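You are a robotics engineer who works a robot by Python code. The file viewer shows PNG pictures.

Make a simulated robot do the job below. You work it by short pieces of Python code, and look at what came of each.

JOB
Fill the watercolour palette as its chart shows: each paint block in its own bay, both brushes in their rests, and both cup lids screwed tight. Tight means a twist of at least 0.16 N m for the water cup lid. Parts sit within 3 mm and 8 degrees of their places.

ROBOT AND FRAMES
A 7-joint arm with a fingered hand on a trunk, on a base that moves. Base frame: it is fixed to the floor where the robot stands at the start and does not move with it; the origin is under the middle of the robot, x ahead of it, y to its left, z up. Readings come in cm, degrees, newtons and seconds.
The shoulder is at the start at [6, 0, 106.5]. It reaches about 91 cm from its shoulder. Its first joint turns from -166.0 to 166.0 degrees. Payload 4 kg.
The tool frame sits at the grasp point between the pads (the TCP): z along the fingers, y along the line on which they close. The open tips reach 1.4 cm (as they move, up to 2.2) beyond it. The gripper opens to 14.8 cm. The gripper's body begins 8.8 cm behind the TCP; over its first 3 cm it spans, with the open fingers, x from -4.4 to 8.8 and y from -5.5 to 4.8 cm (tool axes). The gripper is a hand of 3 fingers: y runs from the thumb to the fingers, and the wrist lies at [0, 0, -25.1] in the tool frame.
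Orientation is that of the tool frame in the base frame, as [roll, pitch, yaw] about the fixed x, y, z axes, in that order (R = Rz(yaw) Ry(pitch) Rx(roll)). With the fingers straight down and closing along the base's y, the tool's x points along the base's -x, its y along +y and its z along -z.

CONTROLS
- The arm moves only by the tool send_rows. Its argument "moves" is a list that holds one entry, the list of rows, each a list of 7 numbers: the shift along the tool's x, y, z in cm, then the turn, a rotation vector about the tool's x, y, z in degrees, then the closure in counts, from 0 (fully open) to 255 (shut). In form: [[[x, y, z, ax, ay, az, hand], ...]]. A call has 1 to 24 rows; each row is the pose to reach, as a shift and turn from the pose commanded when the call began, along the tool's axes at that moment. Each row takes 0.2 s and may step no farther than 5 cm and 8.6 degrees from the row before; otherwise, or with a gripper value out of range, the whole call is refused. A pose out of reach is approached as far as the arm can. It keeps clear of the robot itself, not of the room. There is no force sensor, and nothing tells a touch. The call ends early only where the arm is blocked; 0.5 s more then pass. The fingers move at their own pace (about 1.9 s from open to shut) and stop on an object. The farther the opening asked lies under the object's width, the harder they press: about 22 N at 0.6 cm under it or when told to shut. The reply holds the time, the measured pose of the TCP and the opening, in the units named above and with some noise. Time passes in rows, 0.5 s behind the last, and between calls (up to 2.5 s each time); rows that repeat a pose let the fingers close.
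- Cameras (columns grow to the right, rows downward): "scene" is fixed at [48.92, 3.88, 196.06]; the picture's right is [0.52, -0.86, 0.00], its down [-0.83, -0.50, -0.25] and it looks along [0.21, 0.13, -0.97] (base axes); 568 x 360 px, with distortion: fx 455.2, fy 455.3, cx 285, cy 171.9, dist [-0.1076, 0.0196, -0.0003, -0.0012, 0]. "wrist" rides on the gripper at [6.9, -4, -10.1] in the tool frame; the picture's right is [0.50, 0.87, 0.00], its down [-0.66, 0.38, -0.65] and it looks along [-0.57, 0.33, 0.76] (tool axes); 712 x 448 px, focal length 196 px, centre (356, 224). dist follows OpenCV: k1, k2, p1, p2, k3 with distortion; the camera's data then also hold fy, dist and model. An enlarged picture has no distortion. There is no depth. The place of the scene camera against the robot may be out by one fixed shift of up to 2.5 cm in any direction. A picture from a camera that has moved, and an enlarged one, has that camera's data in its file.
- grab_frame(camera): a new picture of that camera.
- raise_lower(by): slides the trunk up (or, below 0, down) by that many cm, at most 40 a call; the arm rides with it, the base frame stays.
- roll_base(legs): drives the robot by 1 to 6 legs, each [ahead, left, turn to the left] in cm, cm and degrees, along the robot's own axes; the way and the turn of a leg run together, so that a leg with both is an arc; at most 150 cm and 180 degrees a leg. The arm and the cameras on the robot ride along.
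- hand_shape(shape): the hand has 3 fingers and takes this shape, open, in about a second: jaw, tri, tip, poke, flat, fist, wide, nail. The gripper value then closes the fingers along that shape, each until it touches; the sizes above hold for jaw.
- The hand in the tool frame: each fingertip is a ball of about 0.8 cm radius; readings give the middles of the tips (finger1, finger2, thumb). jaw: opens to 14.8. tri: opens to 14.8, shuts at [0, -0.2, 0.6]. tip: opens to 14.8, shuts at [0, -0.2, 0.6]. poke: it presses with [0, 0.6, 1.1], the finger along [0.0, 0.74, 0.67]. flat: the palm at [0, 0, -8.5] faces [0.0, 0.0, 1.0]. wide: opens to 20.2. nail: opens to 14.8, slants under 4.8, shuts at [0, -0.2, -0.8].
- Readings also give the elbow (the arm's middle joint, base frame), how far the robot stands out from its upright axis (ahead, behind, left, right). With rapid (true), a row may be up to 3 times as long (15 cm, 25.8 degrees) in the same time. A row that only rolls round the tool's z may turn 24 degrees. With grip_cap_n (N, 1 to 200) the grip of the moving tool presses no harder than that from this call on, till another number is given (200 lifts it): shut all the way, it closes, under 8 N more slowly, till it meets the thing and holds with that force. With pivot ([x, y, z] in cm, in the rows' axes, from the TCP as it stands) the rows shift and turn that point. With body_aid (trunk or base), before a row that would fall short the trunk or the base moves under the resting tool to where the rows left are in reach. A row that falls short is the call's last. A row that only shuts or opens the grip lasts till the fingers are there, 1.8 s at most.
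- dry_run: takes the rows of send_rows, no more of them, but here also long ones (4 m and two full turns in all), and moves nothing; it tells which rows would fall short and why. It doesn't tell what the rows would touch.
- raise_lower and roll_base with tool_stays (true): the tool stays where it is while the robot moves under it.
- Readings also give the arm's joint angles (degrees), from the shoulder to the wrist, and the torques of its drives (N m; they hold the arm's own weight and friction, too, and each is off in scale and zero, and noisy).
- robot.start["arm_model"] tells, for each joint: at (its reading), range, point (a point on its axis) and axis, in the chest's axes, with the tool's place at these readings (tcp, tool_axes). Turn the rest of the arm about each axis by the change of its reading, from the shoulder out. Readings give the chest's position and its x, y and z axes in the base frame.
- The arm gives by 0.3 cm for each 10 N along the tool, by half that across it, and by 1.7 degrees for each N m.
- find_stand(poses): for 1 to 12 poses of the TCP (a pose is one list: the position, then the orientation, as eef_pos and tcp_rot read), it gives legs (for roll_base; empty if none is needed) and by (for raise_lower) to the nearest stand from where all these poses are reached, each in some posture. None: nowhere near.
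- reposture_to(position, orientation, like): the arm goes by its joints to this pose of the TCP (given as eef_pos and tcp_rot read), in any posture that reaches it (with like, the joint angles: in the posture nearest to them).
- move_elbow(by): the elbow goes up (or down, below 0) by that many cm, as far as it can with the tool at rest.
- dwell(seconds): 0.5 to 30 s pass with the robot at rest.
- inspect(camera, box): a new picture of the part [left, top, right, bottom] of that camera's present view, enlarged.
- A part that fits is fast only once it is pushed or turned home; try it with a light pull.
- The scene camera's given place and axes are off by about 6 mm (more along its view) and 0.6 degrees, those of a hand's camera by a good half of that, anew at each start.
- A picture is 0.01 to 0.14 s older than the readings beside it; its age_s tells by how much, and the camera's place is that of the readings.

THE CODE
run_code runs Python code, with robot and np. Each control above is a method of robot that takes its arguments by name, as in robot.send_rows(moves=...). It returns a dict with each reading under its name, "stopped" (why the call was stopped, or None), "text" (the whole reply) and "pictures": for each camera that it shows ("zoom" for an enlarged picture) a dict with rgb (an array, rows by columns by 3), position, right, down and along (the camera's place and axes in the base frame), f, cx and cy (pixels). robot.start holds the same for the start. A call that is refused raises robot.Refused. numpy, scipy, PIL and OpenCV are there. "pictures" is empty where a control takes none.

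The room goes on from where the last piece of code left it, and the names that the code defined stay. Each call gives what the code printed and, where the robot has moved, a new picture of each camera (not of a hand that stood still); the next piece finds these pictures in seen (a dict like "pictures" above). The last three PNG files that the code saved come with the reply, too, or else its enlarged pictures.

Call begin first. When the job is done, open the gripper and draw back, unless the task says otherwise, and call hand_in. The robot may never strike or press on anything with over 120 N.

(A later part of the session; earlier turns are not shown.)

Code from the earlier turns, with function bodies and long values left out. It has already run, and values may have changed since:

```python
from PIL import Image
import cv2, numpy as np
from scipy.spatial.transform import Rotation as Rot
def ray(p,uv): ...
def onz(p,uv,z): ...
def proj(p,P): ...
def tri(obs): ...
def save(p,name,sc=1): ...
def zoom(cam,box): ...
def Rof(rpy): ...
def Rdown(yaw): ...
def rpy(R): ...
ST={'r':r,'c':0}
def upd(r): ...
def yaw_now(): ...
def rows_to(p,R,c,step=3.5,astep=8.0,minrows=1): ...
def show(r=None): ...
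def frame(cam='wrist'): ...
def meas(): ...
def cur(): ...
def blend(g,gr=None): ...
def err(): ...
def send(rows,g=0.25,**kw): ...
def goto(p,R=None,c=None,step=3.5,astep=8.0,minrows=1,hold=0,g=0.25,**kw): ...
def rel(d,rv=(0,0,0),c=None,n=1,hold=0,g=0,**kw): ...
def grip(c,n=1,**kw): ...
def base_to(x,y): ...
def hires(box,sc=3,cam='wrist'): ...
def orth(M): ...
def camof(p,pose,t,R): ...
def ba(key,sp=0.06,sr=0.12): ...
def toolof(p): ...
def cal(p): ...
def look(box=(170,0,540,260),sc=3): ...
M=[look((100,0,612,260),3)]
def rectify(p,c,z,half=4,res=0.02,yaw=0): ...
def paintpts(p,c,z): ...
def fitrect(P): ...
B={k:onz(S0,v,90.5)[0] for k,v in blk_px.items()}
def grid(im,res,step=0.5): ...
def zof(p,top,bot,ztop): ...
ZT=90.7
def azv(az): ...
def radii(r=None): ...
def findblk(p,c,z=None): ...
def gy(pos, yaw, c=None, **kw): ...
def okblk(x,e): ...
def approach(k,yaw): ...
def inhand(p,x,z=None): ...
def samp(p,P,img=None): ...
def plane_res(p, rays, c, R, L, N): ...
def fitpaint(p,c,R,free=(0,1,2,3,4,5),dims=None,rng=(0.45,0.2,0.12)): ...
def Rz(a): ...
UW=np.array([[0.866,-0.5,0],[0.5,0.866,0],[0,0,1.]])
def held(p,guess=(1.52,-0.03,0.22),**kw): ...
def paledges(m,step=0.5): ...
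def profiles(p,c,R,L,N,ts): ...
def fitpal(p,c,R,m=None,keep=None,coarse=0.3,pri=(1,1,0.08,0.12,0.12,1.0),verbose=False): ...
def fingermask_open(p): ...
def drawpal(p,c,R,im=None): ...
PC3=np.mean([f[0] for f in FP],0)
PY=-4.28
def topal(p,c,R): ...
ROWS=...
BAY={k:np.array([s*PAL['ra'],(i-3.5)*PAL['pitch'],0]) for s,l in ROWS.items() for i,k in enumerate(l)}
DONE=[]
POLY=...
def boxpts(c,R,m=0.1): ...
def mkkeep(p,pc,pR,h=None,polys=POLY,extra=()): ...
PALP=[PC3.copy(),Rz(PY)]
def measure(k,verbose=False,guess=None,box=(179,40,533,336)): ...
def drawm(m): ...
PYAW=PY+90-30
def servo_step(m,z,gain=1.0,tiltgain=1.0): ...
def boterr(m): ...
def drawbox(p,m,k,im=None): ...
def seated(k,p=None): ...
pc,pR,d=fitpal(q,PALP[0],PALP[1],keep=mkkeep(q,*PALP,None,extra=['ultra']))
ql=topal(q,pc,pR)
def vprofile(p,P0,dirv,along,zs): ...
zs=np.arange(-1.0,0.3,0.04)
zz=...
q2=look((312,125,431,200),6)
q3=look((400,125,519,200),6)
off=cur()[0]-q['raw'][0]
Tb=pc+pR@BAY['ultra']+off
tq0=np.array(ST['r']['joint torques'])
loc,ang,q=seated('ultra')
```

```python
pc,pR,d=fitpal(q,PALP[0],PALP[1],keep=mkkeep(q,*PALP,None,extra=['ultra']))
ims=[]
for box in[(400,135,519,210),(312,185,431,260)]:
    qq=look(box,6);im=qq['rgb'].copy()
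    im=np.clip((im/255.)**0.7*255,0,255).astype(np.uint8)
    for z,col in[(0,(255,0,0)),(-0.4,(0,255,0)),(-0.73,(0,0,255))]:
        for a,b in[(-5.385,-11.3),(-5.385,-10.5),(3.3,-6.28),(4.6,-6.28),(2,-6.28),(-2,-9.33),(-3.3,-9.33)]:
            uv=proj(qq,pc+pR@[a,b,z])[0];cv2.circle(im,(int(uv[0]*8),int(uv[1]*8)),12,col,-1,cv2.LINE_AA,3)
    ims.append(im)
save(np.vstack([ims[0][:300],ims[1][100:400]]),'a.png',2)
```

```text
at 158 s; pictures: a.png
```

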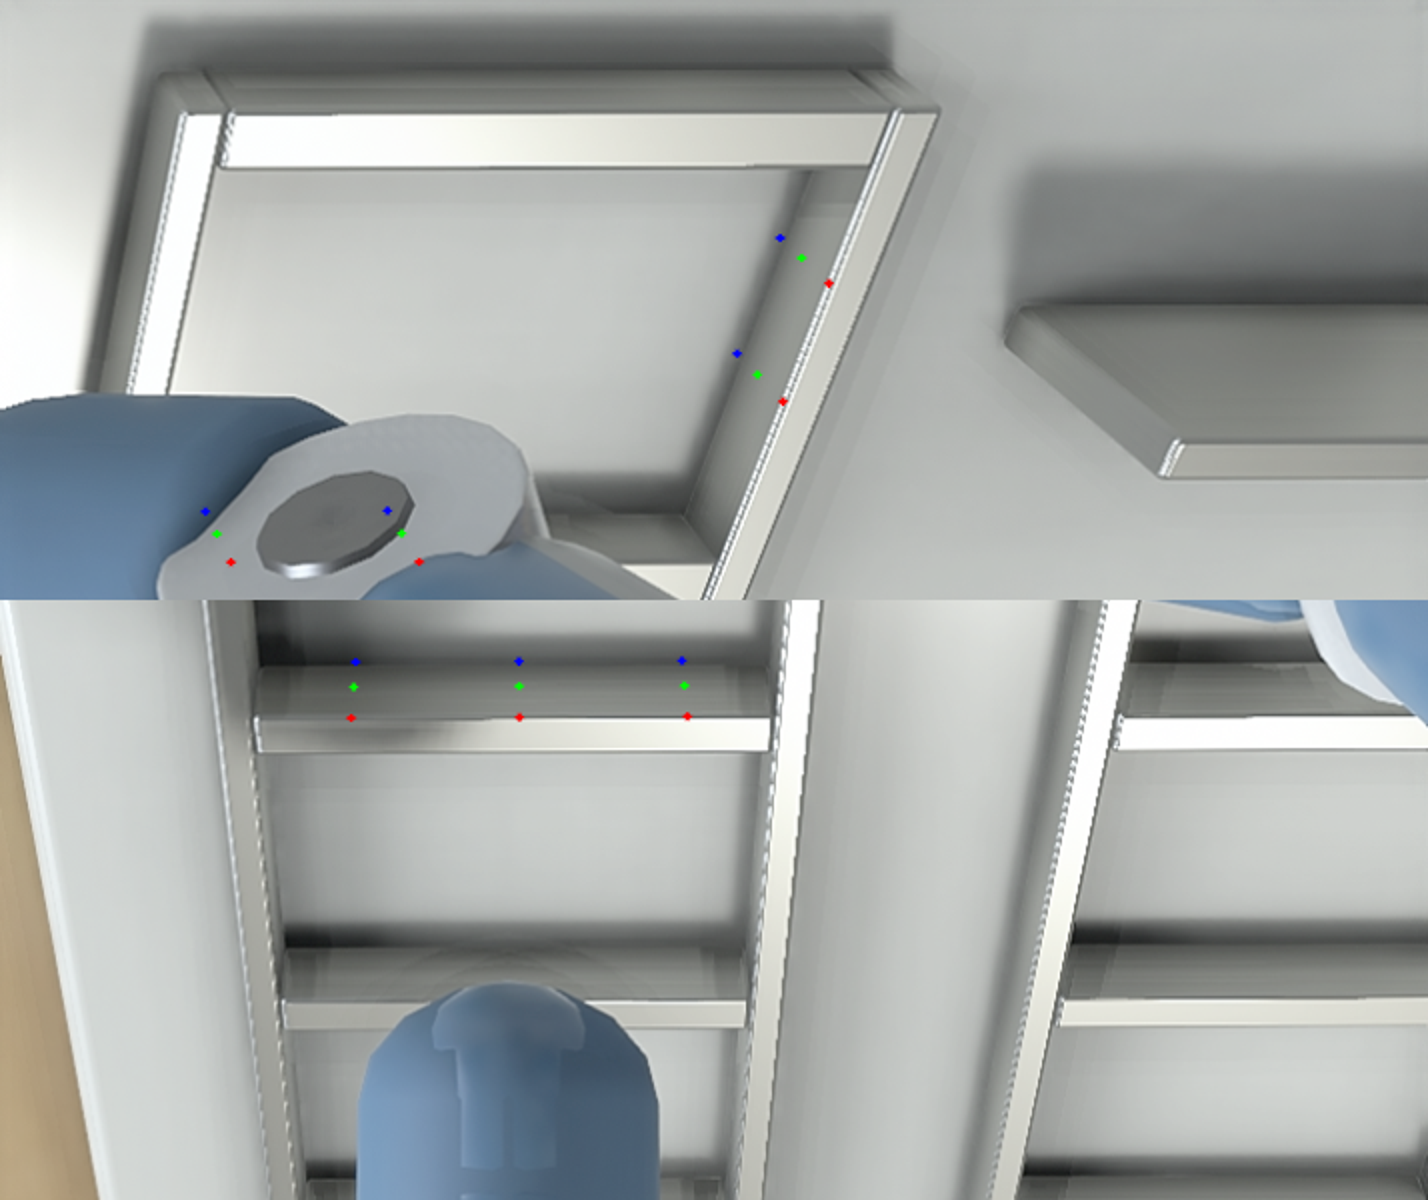

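```python
DONE.append('ultra')
gy(cur()[0]+[0,0,5],PYAW,c=146)
gy((58,14,99),-60);gy((57,12.5,94.5),-100)
q=look((150,120,560,330),3);save(q,'a.png')
q2=look((297,195,416,270),6);save(q2,'b.png',1.5);show()
```

```text
pos [56.96, 12.48, 94.46] rot [179.7, 0.0, 80.0] yaw -100.0 open 6.19 tips [[3.41, 1.93, 0.63], [-3.39, 1.99, 0.61], [-0.06, -4.0, 0.56]] q [-32.8, 27.3, -50.2, 109.2, 25.5, 55.1, -19.4] base [9.05, 18.1, 0.2]
at 164 s; pictures: scene, wrist, a.png, b.png
```

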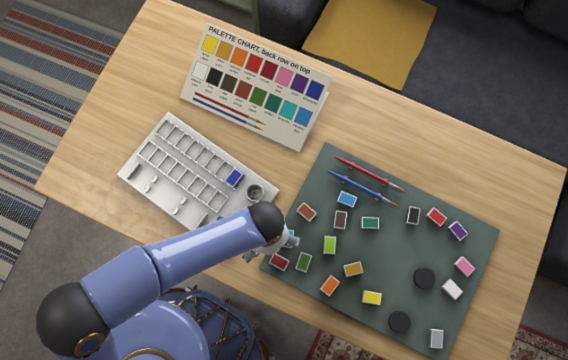

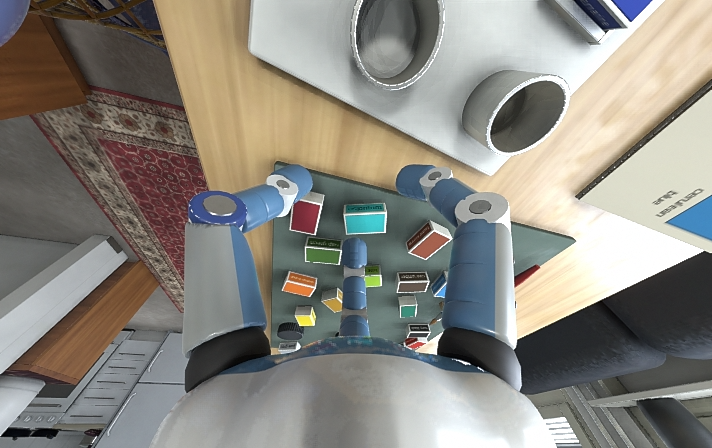

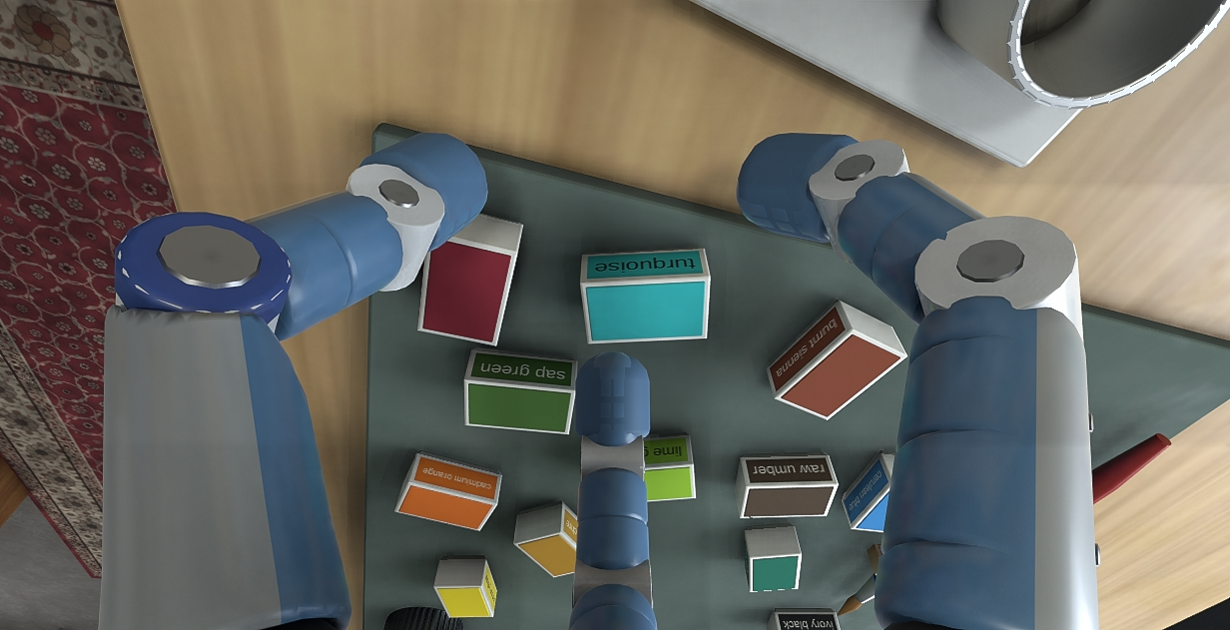

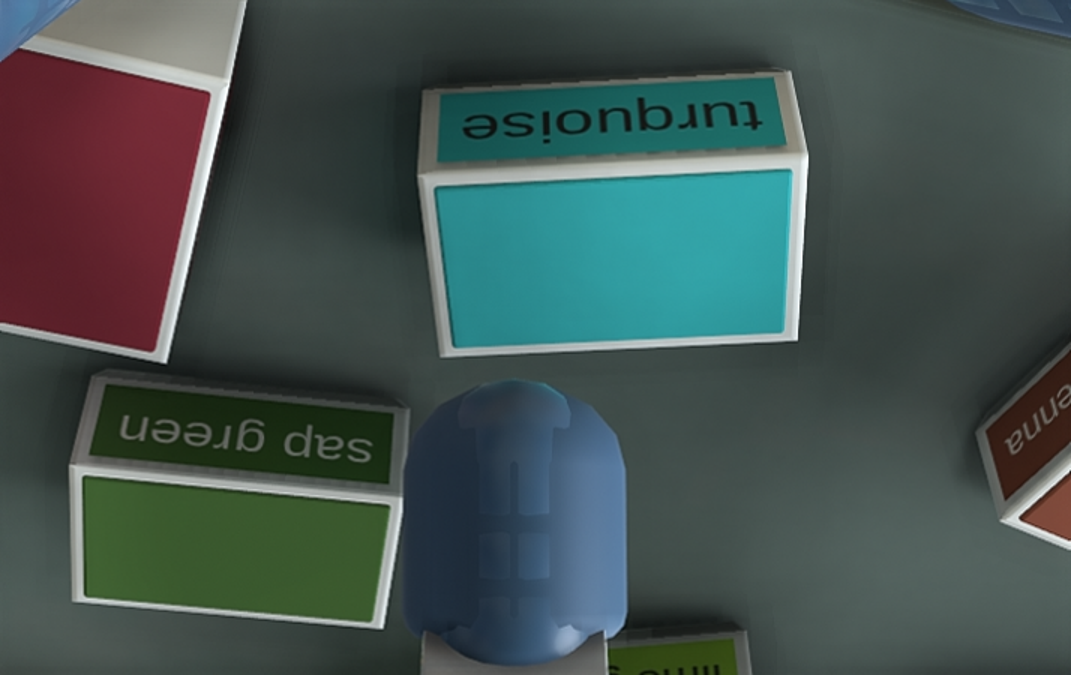

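```python
q2=look((370,260,450,345),6)
k='umber';c,R,e,n=fitpaint(q2,[*B[k][:2],90.65],Rz(B[k][2]),free=(0,1,2,5));print(c,e,n)
im=np.clip((q2['rgb']/255.)**0.55*255,0,255).astype(np.uint8);im=cv2.resize(im,None,fx=2.5,fy=2.5,interpolation=cv2.INTER_CUBIC)
for z,ins,col in[(-1.6,0,(255,0,0)),(-1.94,0.2,(0,255,0))]:
    for s in(-1,1):
        uv=(proj(q2,c+R@[s*(1.95-ins),1.275-ins,z])[0]+0.5)*2.5-0.5;cv2.circle(im,(int(uv[0]*8),int(uv[1]*8)),12,col,-1,cv2.LINE_AA,3)
save(im[:700],'a.png')
X,e=tri([(M[0],(1131,331)),(q,(373,134))]);print('mat corner',X,e)
for pp in(M[0],q):
    print([fitpaint(pp,[*B[k][:2],90.65],Rz(B[k][2]),free=(0,1,2,5))[0] for k in['turq','crimson']])
```

```text
[69.221  0.953 90.887] 0.0033335264633090533 34
mat corner [50.384 10.946 88.659] [0.062709766023244, 0.06270976602323498]
[array([59.51 ,  8.615, 90.82 ]), array([53.978,  7.382, 90.927])]
[array([59.336,  9.034, 90.825]), array([53.88 ,  7.871, 90.823])]
at 164 s; pictures: a.png
```

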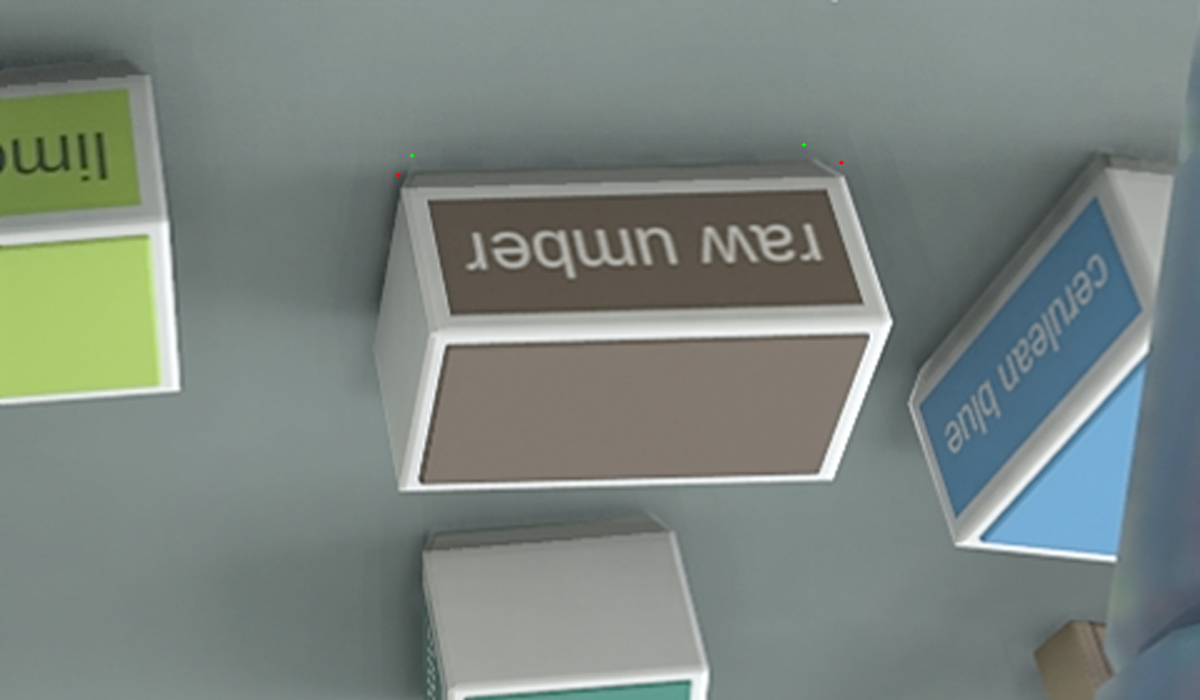

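```python
HB=1.6
B['pink']=np.array([75.2,-30.1,76.0]);B['lidA']=np.array([68.0,-23.0,0]);B['lidB']=np.array([56.6,-22.8,0])
BRUSH=[((82.1,8.4),(83.6,-9.8)),((78.4,8.3),(79.8,-10.1))]
def dist_obj(P,k):
    P=np.array(P[:2])
    if k.startswith('lid'): return np.linalg.norm(P-B[k][:2])-2.6
    q=abs(Rz(B[k][2])[:2,:2].T@(P-B[k][:2]))-[1.95,1.275]
    return np.linalg.norm(np.maximum(q,0))+min(q.max(),0)
def dseg(P,a,b):
    a,b=np.array(a),np.array(b);t=np.clip((P[:2]-a)@(b-a)/((b-a)@(b-a)),0,1);return np.linalg.norm(P[:2]-a-t*(b-a))
def clearance(k,az,c=150,gone=()):
    r=0.8+7.4*(1-c/255);T=np.array([*B[k][:2],0])+1.6*azv(az);best=(9,None)
    for a in(0,120,240):
        for rr in(r+0.15,3.0):
            P=T+rr*azv(az+a)
            for o in B:
                if o==k or o in DONE or o in gone: continue
                best=min(best,(round(dist_obj(P,o)-0.95,2),o+'/%d'%a))
            for s in BRUSH: best=min(best,(round(dseg(P+0.3*azv(az+a),*s)-0.6-1.0,2),'brush/%d'%a))
    return best
for s in(1,-1):
    gone=[]
    for k in ROWS[s]:
        if k in DONE: continue
        print(k,B[k],[(round(B[k][2]+d-30),clearance(k,B[k][2]+d,gone=gone)) for d in(-90,90)]);gone.append(k)
```

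```text
violet [ 81.855 -24.811  68.856] [(-51, (np.float64(-0.44), 'red/120')), (129, (np.float64(-0.02), 'red/240'))]
pink [ 75.2 -30.1  76. ] [(-44, (np.float64(3.21), 'white/240')), (136, (np.float64(-1.56), 'white/0'))]
crimson [ 53.964   7.464 -86.486] [(-206, (np.float64(-0.52), 'sap/120')), (-26, (np.float64(-1.65), 'turq/0'))]
red [ 82.022 -18.823  80.304] [(-40, (np.float64(0.19), 'black/120')), (140, (np.float64(0.83), 'black/240'))]
orange [55.423 -5.06  -6.348] [(-126, (np.float64(0.74), 'ochre/120')), (54, (np.float64(-0.18), 'sap/0'))]
ochre [ 61.353  -7.756 -44.852] [(-165, (np.float64(-0.02), 'lemon/0')), (15, (np.float64(1.72), 'lime/0'))]
lemon [ 58.039 -14.565 -68.788] [(-189, (np.float64(2.44), 'lidB/120')), (-9, (np.float64(1.84), 'lidB/240'))]
cerulean [ 74.647   1.443 -81.416] [(-201, (np.float64(-2.12), 'umber/0')), (-21, (np.float64(-0.98), 'brush/0'))]
turq [59.52   8.653 23.334] [(-97, (np.float64(0.0), 'crimson/240')), (83, (np.float64(0.27), 'crimson/120'))]
viridian [ 72.555  -5.889 -61.418] [(-181, (np.float64(1.26), 'umber/240')), (-1, (np.float64(-0.07), 'brush/0'))]
sap [56.857  2.749 11.127] [(-109, (np.float64(0.39), 'orange/0')), (71, (np.float64(-0.37), 'crimson/0'))]
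sienna [67.092  8.081 80.538] [(-39, (np.float64(2.6), 'lime/240')), (141, (np.float64(2.64), 'umber/120'))]
umber [69.561  0.421 22.01 ] [(-98, (np.float64(-0.32), 'lime/240')), (82, (np.float64(0.15), 'lime/120'))]
black [ 79.34  -13.788  18.366] [(-102, (np.float64(-1.37), 'red/0')), (78, (np.float64(0.33), 'brush/0'))]
white [ 69.269 -30.002  74.453] [(-46, (np.float64(-1.41), 'pink/0')), (134, (np.float64(1.02), 'lidA/240'))]
at 164 s; pictures: none, as the robot has not moved
```

```python
PIN=UW.T@np.array([1.58,-0.04,0.6])
def Rtool(yaw,tilt=0):
    R=Rdown(yaw);w=R@UW[1]
    Rt=Rot.from_rotvec(w*tilt,degrees=True).as_matrix()
    if (Rt@(R@-UW[0]))[2]*tilt<0: Rt=Rt.T
    return Rt@R
def gyt(pos,yaw,tilt=0,**kw):
    # like gy, with a tilt about the pinch line
    y0=ST['yaw'];p0=cur()[0];pos=np.array(pos,float);n=max(1,int(np.ceil(abs(yaw-y0)/140)));t0=ST.get('tilt',0)
    for i in range(n):
        f=(i+1)/n;r=goto(p0+(pos-p0)*f,Rtool(y0+(yaw-y0)*f,t0+(tilt-t0)*f),**kw);ST['yaw']=y0+(yaw-y0)*f
    ST['tilt']=tilt;return r
def locate(k,p,z=None):
    if k=='white': return locate_white(p)
    try:
        x,e=findblk(p,B[k],z or ZT)
        if not okblk(x,e): x=B[k]
    except Exception: x=B[k]
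    c,R,e,n=fitpaint(p,[x[0],x[1],z or ZT],Rz(x[2]),free=(0,1,2,5))
    if n<34 or abs(c[2]-ZT)>0.6: save(p,'a.png');raise RuntimeError(f'{k} not where expected {c} {e} {n}')
    return c,rpy(R)[2]
def approach(k,yaw,c=152,tilt=0,dw=0,depth=0.35):
    def pose(cb,dz): return cb+[0,0,dz-depth]-Rtool(yaw,tilt)@(PIN+dw*UW[1])
    gyt(pose(np.array([*B[k][:2],ZT]),7),yaw,tilt,c=c)
    for dz in (3.0,2.0,0):
        p=look((267,100,445,250) if not tilt else (267,70,445,250),4);cb,ya=locate(k,p);B[k]=np.array([cb[0],cb[1],ya])
        yaw=yaw+((ya-90-(yaw+30)+90)%180-90)
        if dz==3.0: gyt(pose(cb,dz),yaw,tilt,hold=2);continue
        d=pose(cb,dz)-p['raw'][0]
        dy=(ya-90-(np.degrees(np.arctan2(*(p['raw'][1]@UW[1])[[1,0]]))-90)+90)%180-90
        rel(d,(0,0,dy if abs(dy)>0.5 else 0),n=max(1,int(np.ceil(np.linalg.norm(d)/0.8))),hold=1)
    p=look((267,125,445,237),4);cb,ya=locate(k,p);t,Rt=p['raw']
    ST['hT']=(Rt.T@(cb-t),Rt.T@Rz(ya));o=Rz(yaw+30).T@(cb-[0,0,depth]-t-Rt@PIN)
    print(k,'at',cb,round(ya,1),'offset from pinch (az,left,up)',o,'elbow z',ST['r']['elbow'][2],'q7',ST['r']['joint angles'][6])
    ST['o']=o;return p
def held(p,guess=None,**kw):
    t,Rt=p['raw'];c=t+Rt@ST['hT'][0];R=Rt@ST['hT'][1]
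    if ST.get('blind'): c2,R2,e,n=c,R,0,48
    else: c2,R2,e,n=fitpaint(p,c,R,**kw)
    if n>=36: ST['hT']=(Rt.T@(c2-t),Rt.T@R2)
    return dict(c=c2,R=R2,e=e,n=n,uwz=UW@(Rt.T@(c2-t)),ang=np.array(rpy(R2)))
def close_lift(k):
    o=ST['o']
    if abs(o[0])>0.15 or abs(o[2])>0.12: rel(Rz(ST['yaw']+30)@(o*[1,0,1]),hold=1)
    grip(168,2,grip_cap_n=10);grip(181,4)
    rel((0,0,2.5),n=4,hold=1)
    p=look((267,125,445,237),4);h=held(p);print('  held',h['uwz'],np.round(h['ang'],1),h['n'],radii()[0])
    if h['n']<36 or abs(h['uwz'][2]-0.3)>0.45: save(p,'a.png');raise RuntimeError('not held')
    rel((0,0,5.5),n=3);return p
ST['yaw']=-100;ST['tilt']=0
gyt((57,10,100),-100);base_to(15,-21);show()
p=approach('violet',129-360,c=157);save(p,'a.png');print(ST['r']['stands out'])
```

```text
pos [62.43, -29.18, 100.23] rot [179.8, -0.1, 80.0] yaw -100.0 open 6.17 tips [[3.41, 1.93, 0.63], [-3.39, 1.99, 0.61], [-0.06, -4.0, 0.56]] q [-28.5, 24.9, -52.0, 102.2, 22.2, 64.1, -21.3] base [14.42, -21.5, -0.3]
violet at [ 82.268 -24.872  90.657] 68.8 offset from pinch (az,left,up) [-0.031 -0.056  0.03 ] elbow z 118.1 q7 112.8
[76.2, 35.3, 34.6, 30.8]
at 175 s; pictures: scene, wrist, a.png
```

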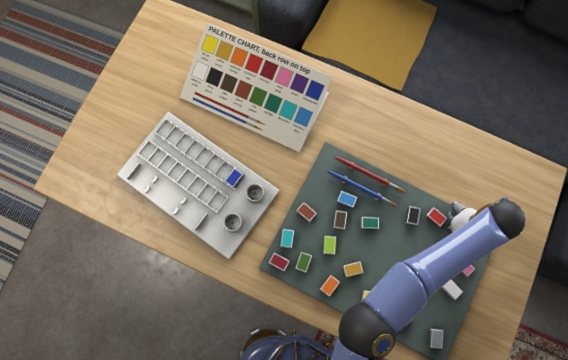

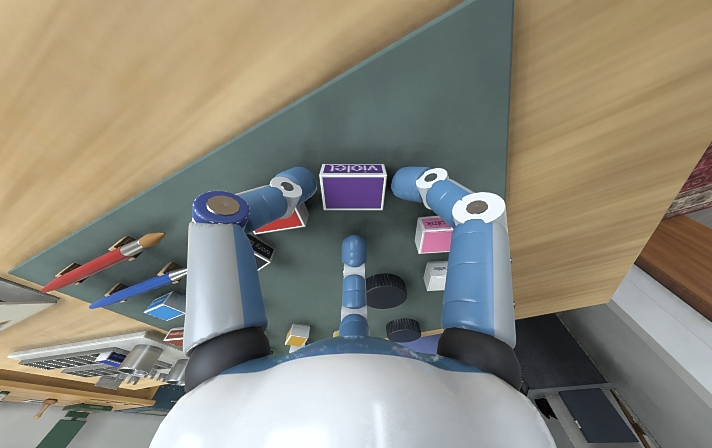

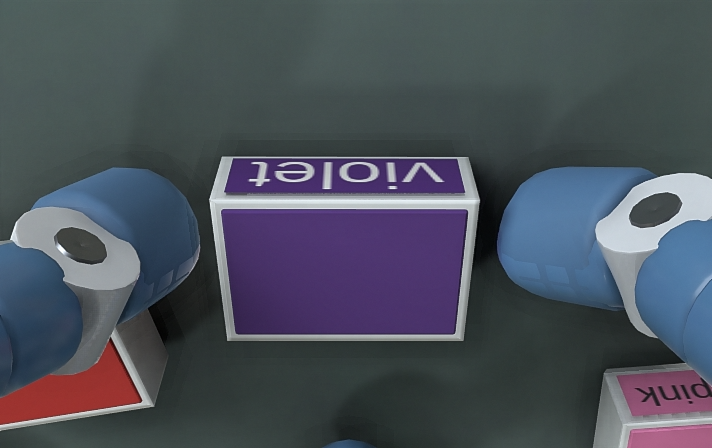

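```python
def palfit(p,h=None,extra=()):
    best=None
    for dz in (0,-0.15,0.15):
        c0=PALP[0]+[0,0,dz]
        pc,pR,d=fitpal(p,c0,PALP[1],keep=mkkeep(p,c0,PALP[1],h,extra=extra),coarse=0.42,pri=(1,1,0.15,0.12,0.12,1.0))
        pc,pR,d=fitpal(p,pc,PALP[1],keep=mkkeep(p,pc,pR,h,extra=extra),coarse=0.15,pri=(1,1,0.15,0.12,0.12,1.0))
        sc=(abs(d['r'])<0.025).sum()
        if best is None or sc>best[0]: best=(sc,pc,pR,d)
    return best[1:]
def mkkeep(p,pc,pR,h=None,polys=POLY,extra=()):
    mask=np.zeros(p['rgb'].shape[:2],np.uint8)
    for po in polys:
        uv=(np.array(po,float)-[356,224])/196.4*p['f']+[p['cx'],p['cy']];cv2.fillPoly(mask,[uv.astype(np.int32)],1)
    boxes=[boxpts(pc+pR@(BAY[k]+[0,0,1.24]),pR,0.03,1.24) for k in list(DONE)+list(extra)]
    if h: boxes.append(boxpts(h['c'],h['R']))
    for b in boxes:
        if ((b-p['position'])@p['along']).min()>1: cv2.fillConvexPoly(mask,cv2.convexHull(proj(p,b).astype(np.int32)),1)
    def keep(Pw,L):
        uv=proj(p,Pw).round().astype(int);H,W=mask.shape
        ok=(uv[:,0]>=0)&(uv[:,0]<W)&(uv[:,1]>=0)&(uv[:,1]<H)&(np.linalg.norm(Pw-p['position'],axis=1)<26)&((Pw-p['position'])@p['along']>1)
        ok[ok]=mask[uv[ok,1],uv[ok,0]]==0
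        return ok
    return keep
def boxpts(c,R,m=0.1,H=1.65):
    return np.array([c+R@np.array([sx*(1.95+m),sy*(1.275+m),z]) for sx in(-1,1) for sy in(-1,1) for z in(m,-H)])
def measure(k,box=(179,0,533,296)):
    p=look(box,3);h=held(p)
    if h['n']<36: save(p,'a.png');raise RuntimeError('held fit bad %s'%h)
    pc,pR,d=palfit(p,h)
    loc=pR.T@(h['c']-pc)-BAY[k];Rl=pR.T@h['R']
    if Rl[0,0]<0: Rl=Rl@Rz(180)
    ang=Rot.from_matrix(Rl).as_rotvec(degrees=True)
    m=ST['m']=dict(p=p,h=h,pc=pc,pR=pR,loc=loc,ang=ang,d=d);mad=np.median(abs(d['r']))
    print(f"  loc {np.round(loc,2)} ang {np.round(ang,1)} pal {np.round(pc-PC3,2)} n{len(d['r'])} mad {mad:.3f}")
    if mad>0.028 or len(d['r'])<40: save(drawm(m),'a.png');raise RuntimeError('palette fit doubtful')
    PALP[0]=pc.copy();return m
def seated(k,p=None):
    p=p or look((179,0,533,296),3);pc,pR,d=palfit(p,None,[k])
    c,R,e,n=fitpaint(p,pc+pR@(BAY[k]+[0,0,1.24]),pR)
    loc=pR.T@(c-pc)-BAY[k];ang=Rot.from_matrix(pR.T@R).as_rotvec(degrees=True)
    print(f'  {k} SEAT loc {np.round(loc,2)} ang {np.round(ang,1)} n{n}');return loc,ang,p
def to_palette(k):
    b=ST['r']['robot x, y, heading'];t=ST['tilt'];W=PC3+Rz(PY)@BAY[k]
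    z=100.0
    gyt((b[0]+50,b[1]+8,z),PYAW,t,astep=7)
    by=float(np.clip(W[1]-12,12,30));base_to(9-0.08*(by-18),by)
    Rt=Rtool(PYAW,t);T=W-Rt@ST['hT'][0]
    gyt([T[0],T[1],z],PYAW,t);gyt(T+[0,0,4.2],PYAW,t,step=2,hold=1);PALP[0]=PC3+[0.12,-0.05,-0.1]
def insert(k,zrel=1.36,copen=163):
    m=measure(k);servo_step(m,2.5)
    for i in range(5):
        m=measure(k)
        if abs(boterr(m)).max()<0.07 and abs(m['ang'][2])<0.8 and abs(m['ang'][:2]).max()<1.5 and m['loc'][2]<2.35: break
        servo_step(m,2.2)
    else: raise RuntimeError('servo did not settle')
    be=boterr(m);rel(m['pR']@[-be[0]*0.7,-be[1]*0.7,zrel-m['loc'][2]],n=4,hold=1)
    m=measure(k)
    if m['loc'][2]>1.55 or abs(m['loc'][:2]).max()>0.22 or abs(m['ang']).max()>6: save(m['p'],'a.png');raise RuntimeError('not in')
    grip(copen,3);rel((0,0,3),n=4)
    if not ST.get('blind'):
        loc,ang,q=seated(k)
        if abs(loc[2]-1.24)>0.13 or abs(loc[:2]).max()>0.17 or abs(ang).max()>2.5: save(q,'a.png');raise RuntimeError('not seated')
    DONE.append(k);rel((0,0,5),n=2,c=150)
close_lift('violet');to_palette('violet');insert('violet');save(drawm(ST['m']),'a.png')
```

```text
held [ 1.424 -0.05   0.312] [-1.4  0.7 67.7] 45 [3.   2.78 3.04]
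  loc [-0.35  0.29  4.14] ang [-4.2 -1.  -1.2] pal [ 0.19 -0.09 -0.1 ] n131 mad 0.013
  loc [ 0.04 -0.16  2.74] ang [-2.5  0.7 -0. ] pal [ 0.3  -0.05 -0.35] n148 mad 0.015
  loc [-0.05  0.08  2.12] ang [-0.5  0.9 -0.7] pal [ 0.17  0.09 -0.24] n139 mad 0.015
  loc [ 0.09 -0.01  2.08] ang [-1.5 -1.4  0.9] pal [ 0.12 -0.11 -0.23] n146 mad 0.017
  loc [-0.05  0.08  2.33] ang [ 0.7  0.9 -0.5] pal [ 0.22 -0.1  -0.28] n148 mad 0.015
  loc [ 0.05 -0.05  2.17] ang [-0.8 -0.3  0.9] pal [ 0.09  0.06 -0.22] n137 mad 0.016
Traceback (most recent call last):
  File "code41", line 65, in <module>
    close_lift('violet');to_palette('violet');insert('violet');save(drawm(ST['m']),'a.png')
                                              ~~~~~~^^^^^^^^^^
  File "code41", line 56, in insert
    else: raise RuntimeError('servo did not settle')
          ^^^^^^^^^^^^^^^^^^^^^^^^^^^^^^^^^^^^^^^^^^
RuntimeError: servo did not settle
at 204 s; pictures: scene, wrist, 436_zoom.png, 437_zoom.png, 438_zoom.png
```

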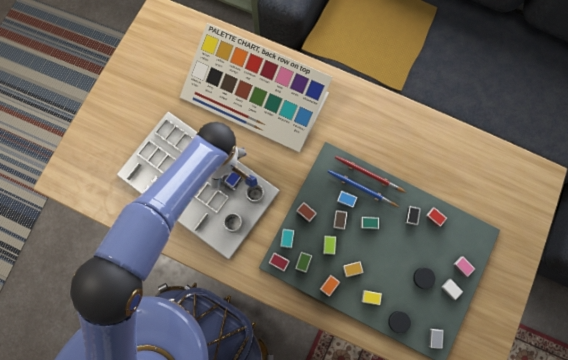

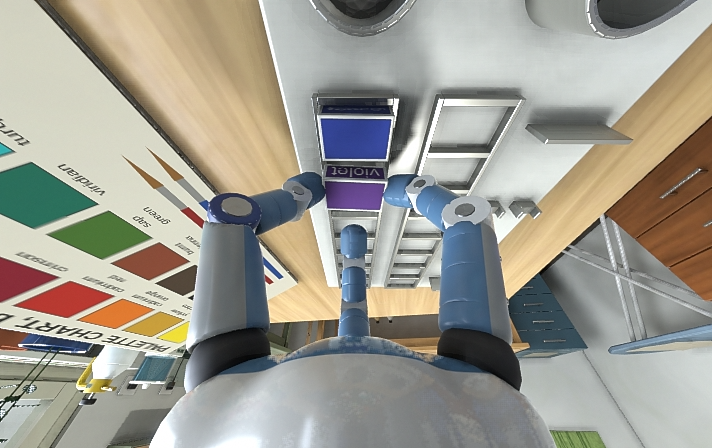

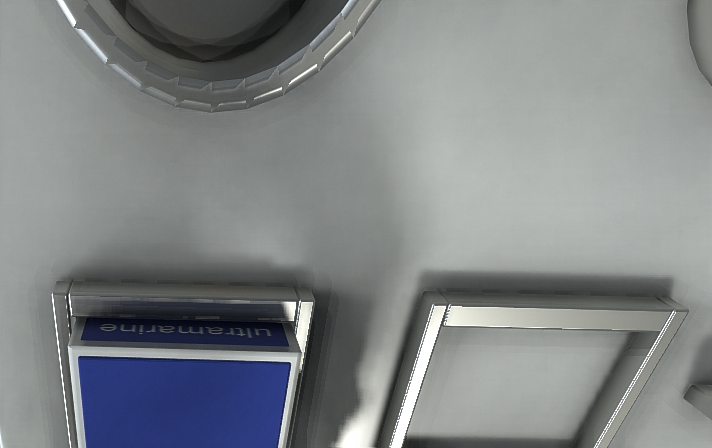

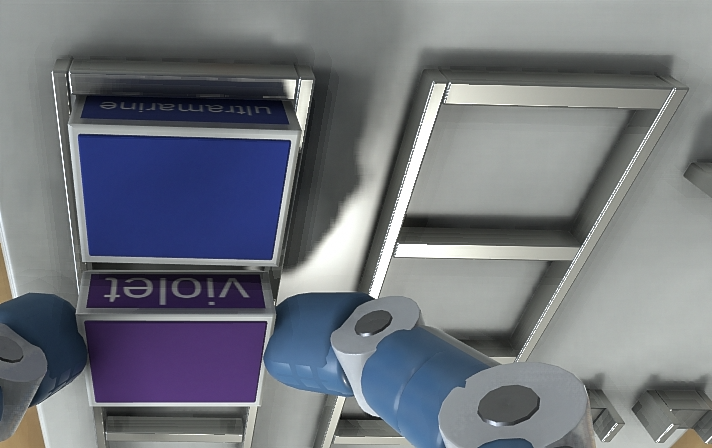

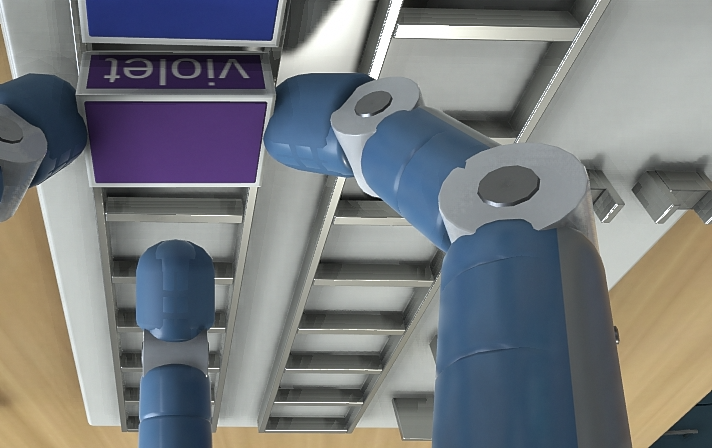

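```python
def tiny(): Image.new('RGB',(8,8)).save('t.png')
for i in range(4):
    m=measure('violet');print(m['h']['uwz'],m['h']['n'],round(m['h']['e'],4),Rot.from_matrix(ST['hT'][1]).as_euler('xyz',degrees=True),radii()[0])
    upd(robot.dwell(seconds=0.7))
show()
q=look((297,135,416,210),6);save(drawbox(q,m,'violet'),'a.png')
```

```text
loc [0.06 0.06 2.27] ang [ 0.3  0.7 -2.1] pal [ 0.32 -0.08 -0.2 ] n134 mad 0.011
[ 1.302 -0.033  0.374] 44 0.0009 [ 172.066   -0.405 -117.416] [2.96 2.36 2.95]
  loc [0.05 0.03 2.24] ang [-0.3  0.4 -0.8] pal [ 0.32 -0.07 -0.21] n137 mad 0.012
[ 1.342 -0.017  0.398] 44 0.0009 [ 171.403   -0.311 -118.701] [2.96 2.49 2.95]
  loc [ 0.05 -0.02  2.17] ang [-1.5 -0.2 -0.1] pal [ 0.32 -0.07 -0.2 ] n136 mad 0.012
[ 1.408 -0.023  0.457] 46 0.0006 [ 170.207    0.195 -119.514] [3.07 2.78 3.15]
  loc [ 0.05 -0.01  2.18] ang [-1.3  0.3 -0.4] pal [ 0.32 -0.08 -0.2 ] n139 mad 0.012
[ 1.393 -0.022  0.444] 46 0.0006 [ 170.4     -0.236 -119.147] [3.07 2.91 3.15]
pos [65.4, 31.52, 92.72] rot [176.0, 7.2, -124.1] yaw 56.6 open 4.28 tips [[2.6, 1.64, 0.55], [-2.55, 1.4, 0.6], [-0.02, -3.15, 0.6]] q [-17.8, 33.7, -9.4, 90.6, 16.1, 55.1, -145.7] base [9.55, 18.54, -0.5]
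at 207 s; pictures: scene, wrist, a.png
```

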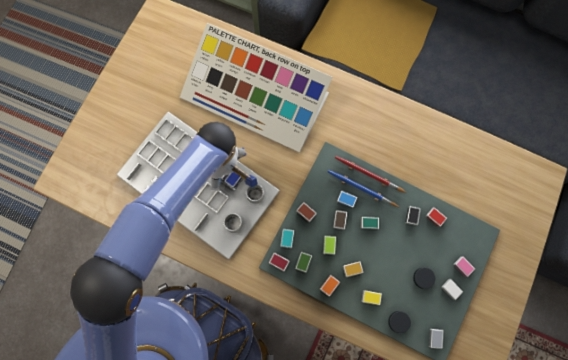

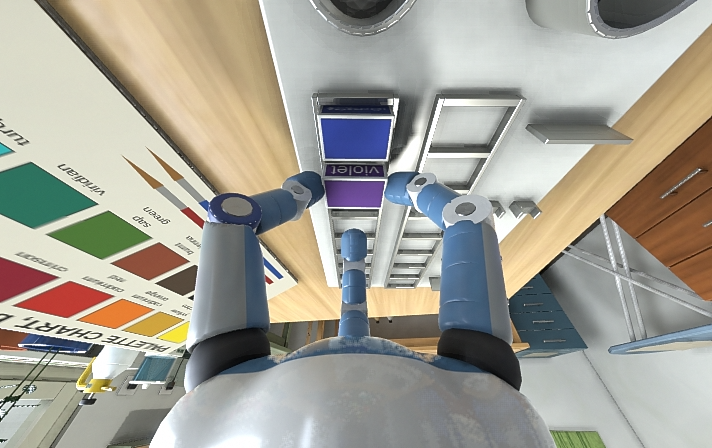

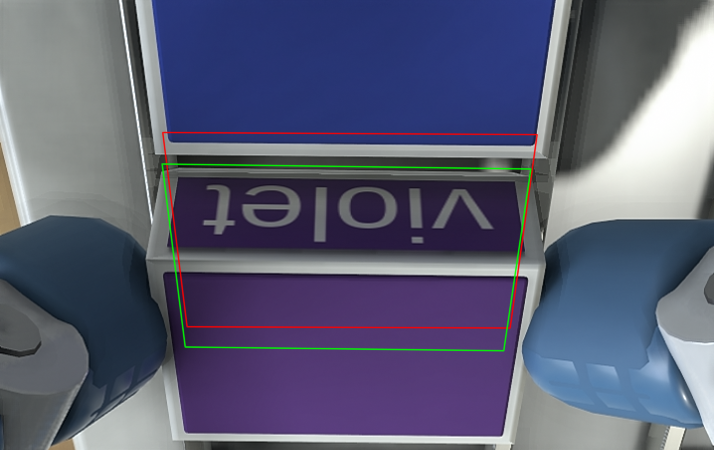

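```python
def insert(k,zrel=1.36,copen=163,first=True):
    if first: m=measure(k);servo_step(m,2.35)
    for i in range(5):
        m=measure(k)
        if abs(boterr(m)).max()<0.14 and abs(m['ang'][2])<2.2 and abs(m['ang'][:2]).max()<3 and m['loc'][2]<2.6: break
        servo_step(m,2.25)
    else: raise RuntimeError('servo did not settle')
    be=boterr(m);d=m['pR']@[-be[0]*0.8,-be[1]*0.8,zrel-m['loc'][2]]
    Rc=cur()[1];rows=[[*(Rc.T@(d*[1,1,f])),0,0,0,ST['c']] for f in(0.15,0.4,0.7,1,1)];send(rows,g=0)
    m=measure(k)
    if m['loc'][2]>1.6 or abs(m['loc'][:2]).max()>0.28 or abs(m['ang']).max()>8: save(m['p'],'a.png');raise RuntimeError('not in')
    grip(copen,3);rel((0,0,3),n=4)
    if not ST.get('blind'):
        loc,ang,q=seated(k)
        if abs(loc[2]-1.24)>0.13 or abs(loc[:2]).max()>0.17 or abs(ang).max()>3: save(q,'a.png');raise RuntimeError('not seated')
    DONE.append(k);rel((0,0,5),n=2,c=150)
def close_lift(k):
    o=ST['o']
    if abs(o[0])>0.15 or abs(o[2])>0.12: rel(Rz(ST['yaw']+30)@(o*[1,0,1]),hold=1)
    grip(168,2,grip_cap_n=10);grip(180,4)
    rel((0,0,2.5),n=4,hold=1)
    p=look((267,125,445,237),4);h=held(p);print('  held',np.round(h['uwz'],2),np.round(h['ang'],1),h['n'],radii()[0])
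    if h['n']<36 or abs(h['uwz'][2]-0.3)>0.45: save(p,'a.png');raise RuntimeError('not held')
    rel((0,0,5.5),n=3);return p
tiny();insert('violet',first=False)
```

```text
loc [ 0.05 -0.01  2.18] ang [-1.4  0.3 -0.4] pal [ 0.32 -0.07 -0.21] n139 mad 0.011
  loc [-0.1   0.24  1.16] ang [-2.2 -0.3 -0.6] pal [ 0.24  0.07 -0.21] n140 mad 0.017
  violet SEAT loc [-0.05 -0.13  1.28] ang [-0.1  0.   0. ] n48
at 211 s; pictures: scene, wrist, t.png
```

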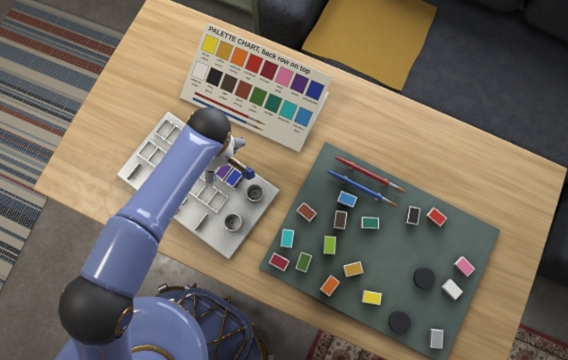

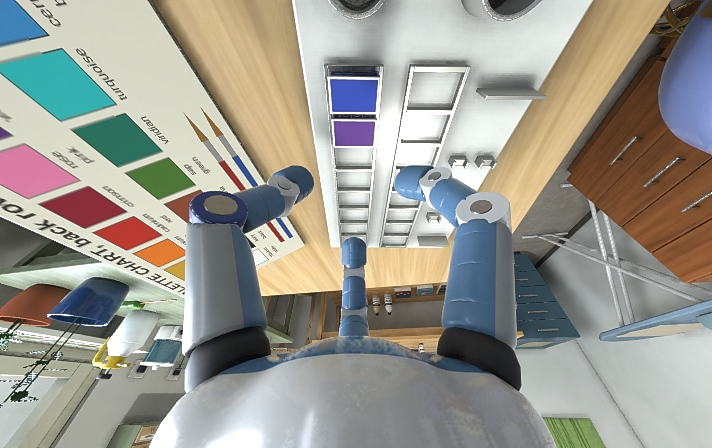

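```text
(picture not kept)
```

```python
def to_mat(k,yaw,stand=None):
    b=ST['r']['robot x, y, heading'];x,y=B[k][:2]
    gyt((b[0]+50,b[1]+6,100),max(yaw,-150),0,c=150)
    if stand is None:
        sy=float(np.clip(y+4,-22,12));stand=(float(np.clip(x-60,6,13.0-0.1*sy)),sy)
    base_to(*stand)
def do(k,yaw,**kw):
    to_mat(k,yaw);approach(k,yaw,**kw);close_lift(k);to_palette(k);insert(k)
tiny();do('pink',-44)
```

```text
pink at [ 75.553 -30.164  90.532] 74.5 offset from pinch (az,left,up) [-0.055 -0.108 -0.034] elbow z 125.61 q7 -69.7
  held [1.5  0.05 0.37] [ 2.   0.4 75.2] 46 [3.12 2.56 3.05]
  loc [-0.48  0.13  4.3 ] ang [-1.1 -0.4  0.3] pal [ 0.21  0.06 -0.22] n167 mad 0.016
  loc [ 0.   -0.08  2.44] ang [-1.7  0.3  0.1] pal [ 0.33 -0.15 -0.32] n166 mad 0.016
  loc [ 0.01 -0.06  1.43] ang [-1.7  0.4  0.5] pal [ 0.26 -0.02 -0.12] n162 mad 0.016
  pink SEAT loc [-0.01 -0.09  1.28] ang [-2.3  0.   0.1] n47
at 243 s; pictures: scene, wrist, t.png
```

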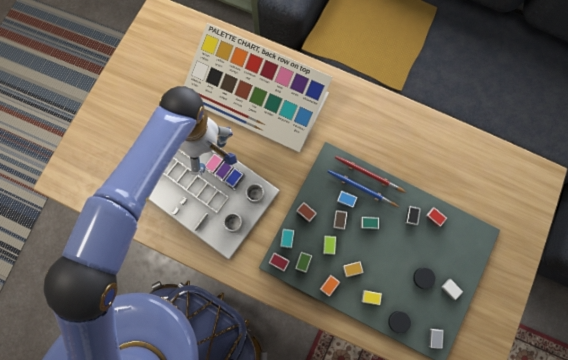

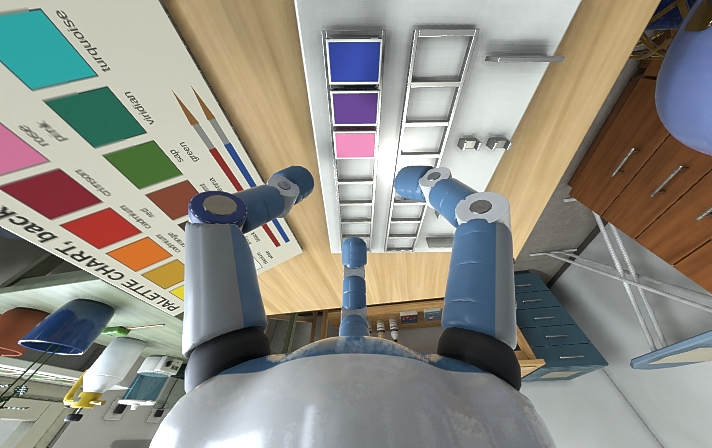

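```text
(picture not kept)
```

```python
print(tri([(M[1],(1058,676)),(M[3],(699,738))]),tri([(M[1],(1103,599)),(M[2],(1317,430)),(M[3],(788,752))]))
k='cerulean'
to_mat(k,-201);p=approach(k,-201,tilt=21,c=154);save(p,'a.png');show()
```

```text
(array([ 79.601, -10.07 ,  90.169]), [0.0391237875842688, 0.03912378758429706]) (array([79.008, -5.466, 90.433]), [0.05386207829683746, 0.1213727095431773, 0.16115316116297132])
cerulean at [74.937  1.731 90.741] -81.5 offset from pinch (az,left,up) [ 0.023 -0.088 -0.061] elbow z 115.21 q7 95.2
pos [73.87, 1.31, 91.42] rot [169.0, 18.4, -23.7] yaw 160.0 open 5.77 tips [[3.21, 1.97, 0.55], [-3.17, 1.84, 0.59], [0.03, -3.71, 0.64]] q [-10.4, 71.2, -50.1, 34.9, 38.2, 104.7, 95.2] base [12.44, 6.12, -0.1]
at 256 s; pictures: scene, wrist, a.png
```

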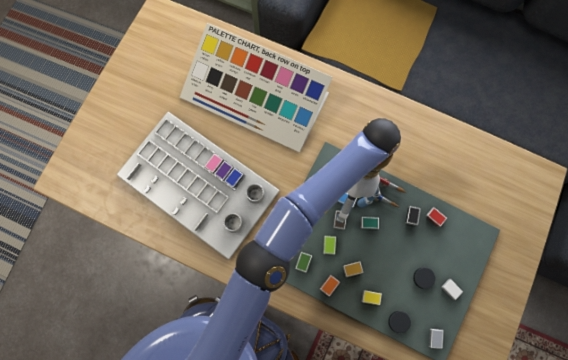

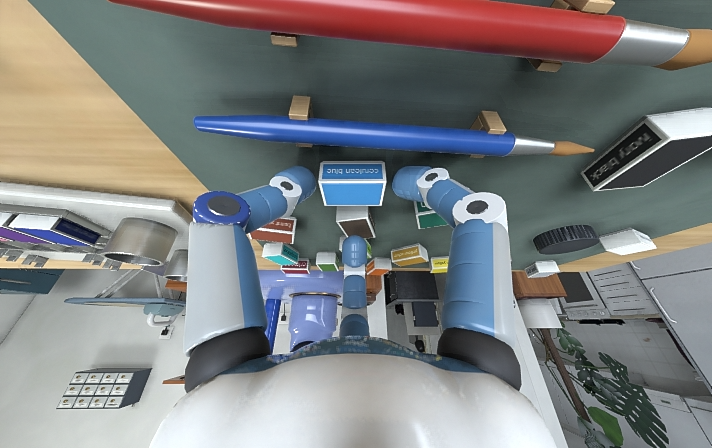

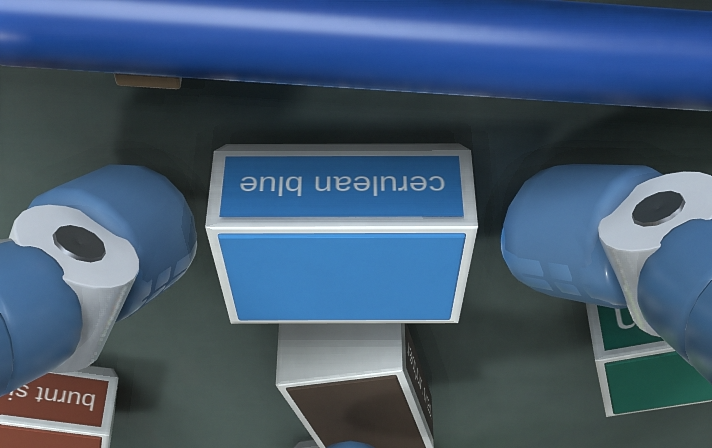

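```python
tiny();close_lift(k);to_palette(k)
m=measure(k);save(drawm(m),'a.png');show()
```

```text
held [ 1.23 -0.05  0.51] [  4.3  -0.6 -81.5] 42 [3.01 2.57 2.98]
  loc [-0.01  0.27  4.35] ang [-7.9  2.4 -1.9] pal [ 0.05 -0.04 -0.25] n71 mad 0.012
pos [58.3, 28.81, 95.16] rot [169.1, 18.2, -126.1] yaw 57.4 open 4.16 tips [[2.36, 1.62, 0.55], [-2.08, 1.07, 0.46], [-0.05, -2.94, 0.56]] q [33.2, 29.5, 49.7, 108.6, -2.4, 45.3, -132.8] base [9.18, 15.49, -0.0]
at 276 s; pictures: scene, wrist, t.png, a.png
```

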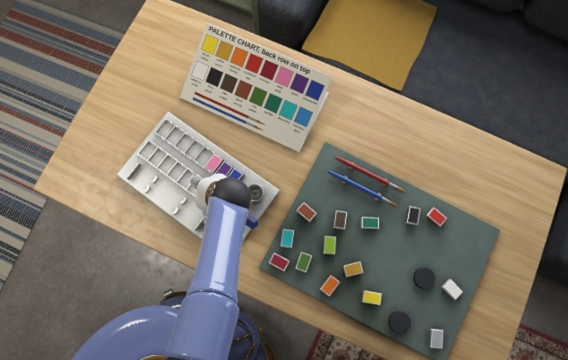

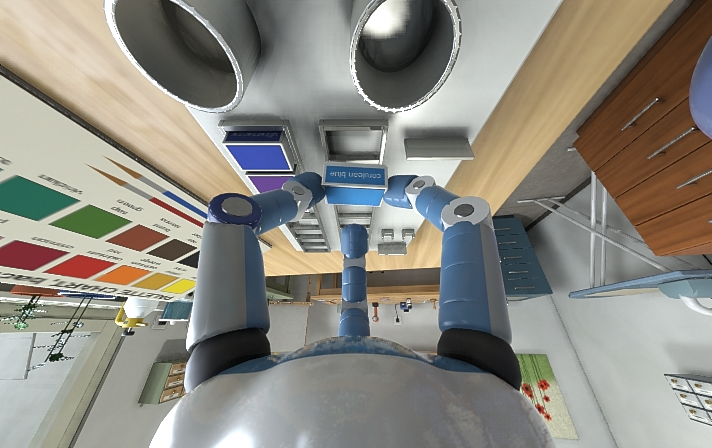

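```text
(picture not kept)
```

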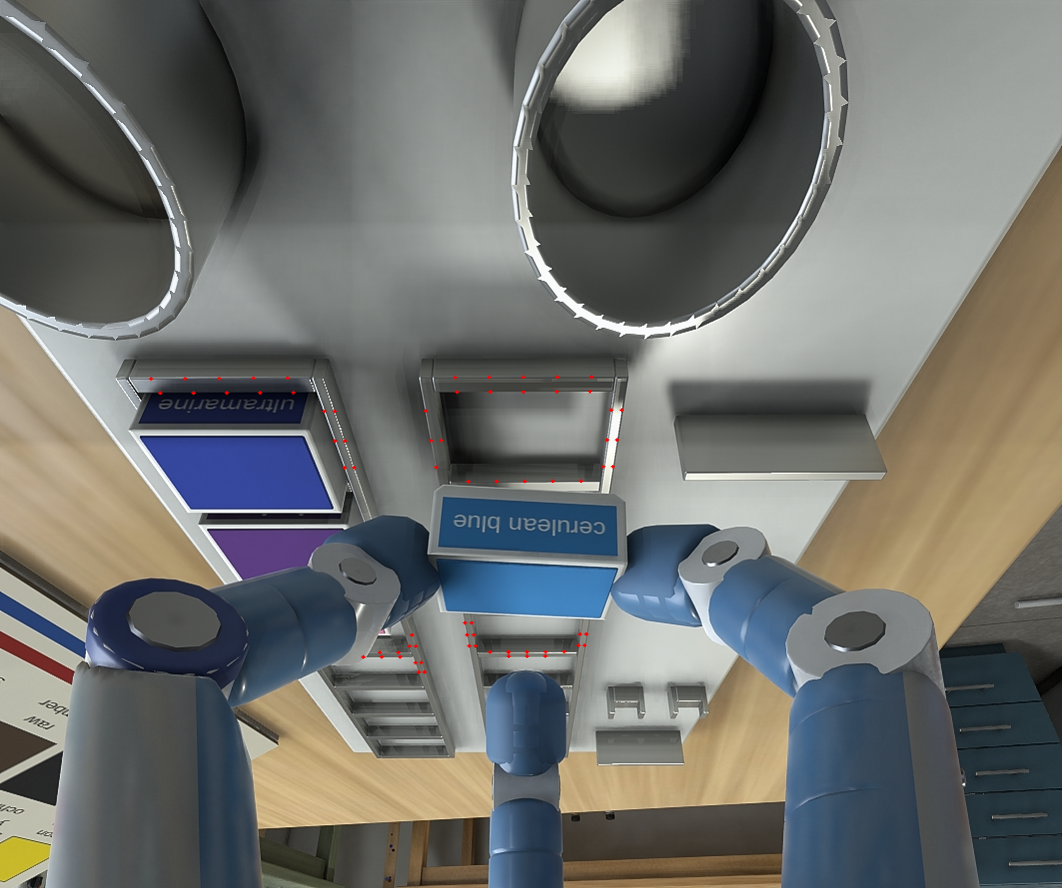

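```python
tiny();servo_step(m,2.4,tiltgain=0.75);insert(k,zrel=1.45,copen=167,first=False)
```

```text
loc [-0.03  0.07  2.35] ang [-3.3 -1.1  0.8] pal [ 0.03 -0.12 -0.28] n68 mad 0.014
  loc [-0.02 -0.02  2.25] ang [-0.4 -0.2  0.1] pal [-0.02 -0.15 -0.22] n65 mad 0.014
  loc [-0.05 -0.06  1.43] ang [-0.5 -0.6  0.4] pal [ 0.07  0.01 -0.24] n59 mad 0.012
  cerulean SEAT loc [-0.07 -0.1   1.2 ] ang [-0.5  0.1 -0.1] n48
at 282 s; pictures: scene, wrist, t.png
```

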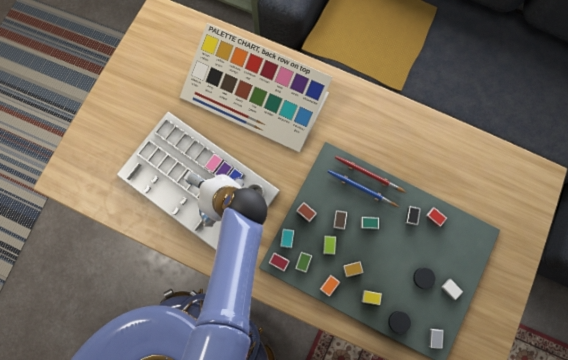

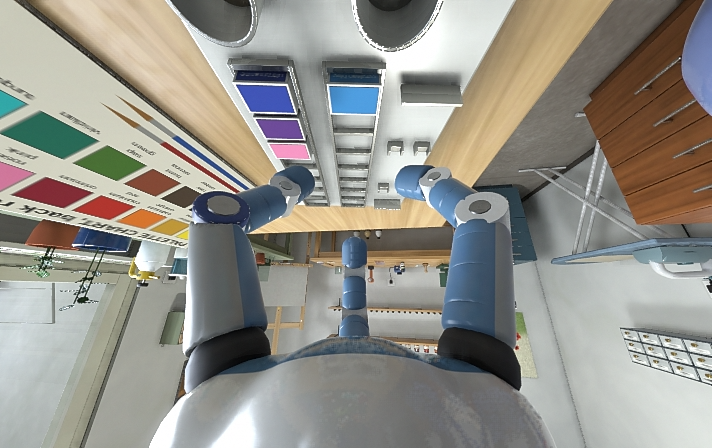

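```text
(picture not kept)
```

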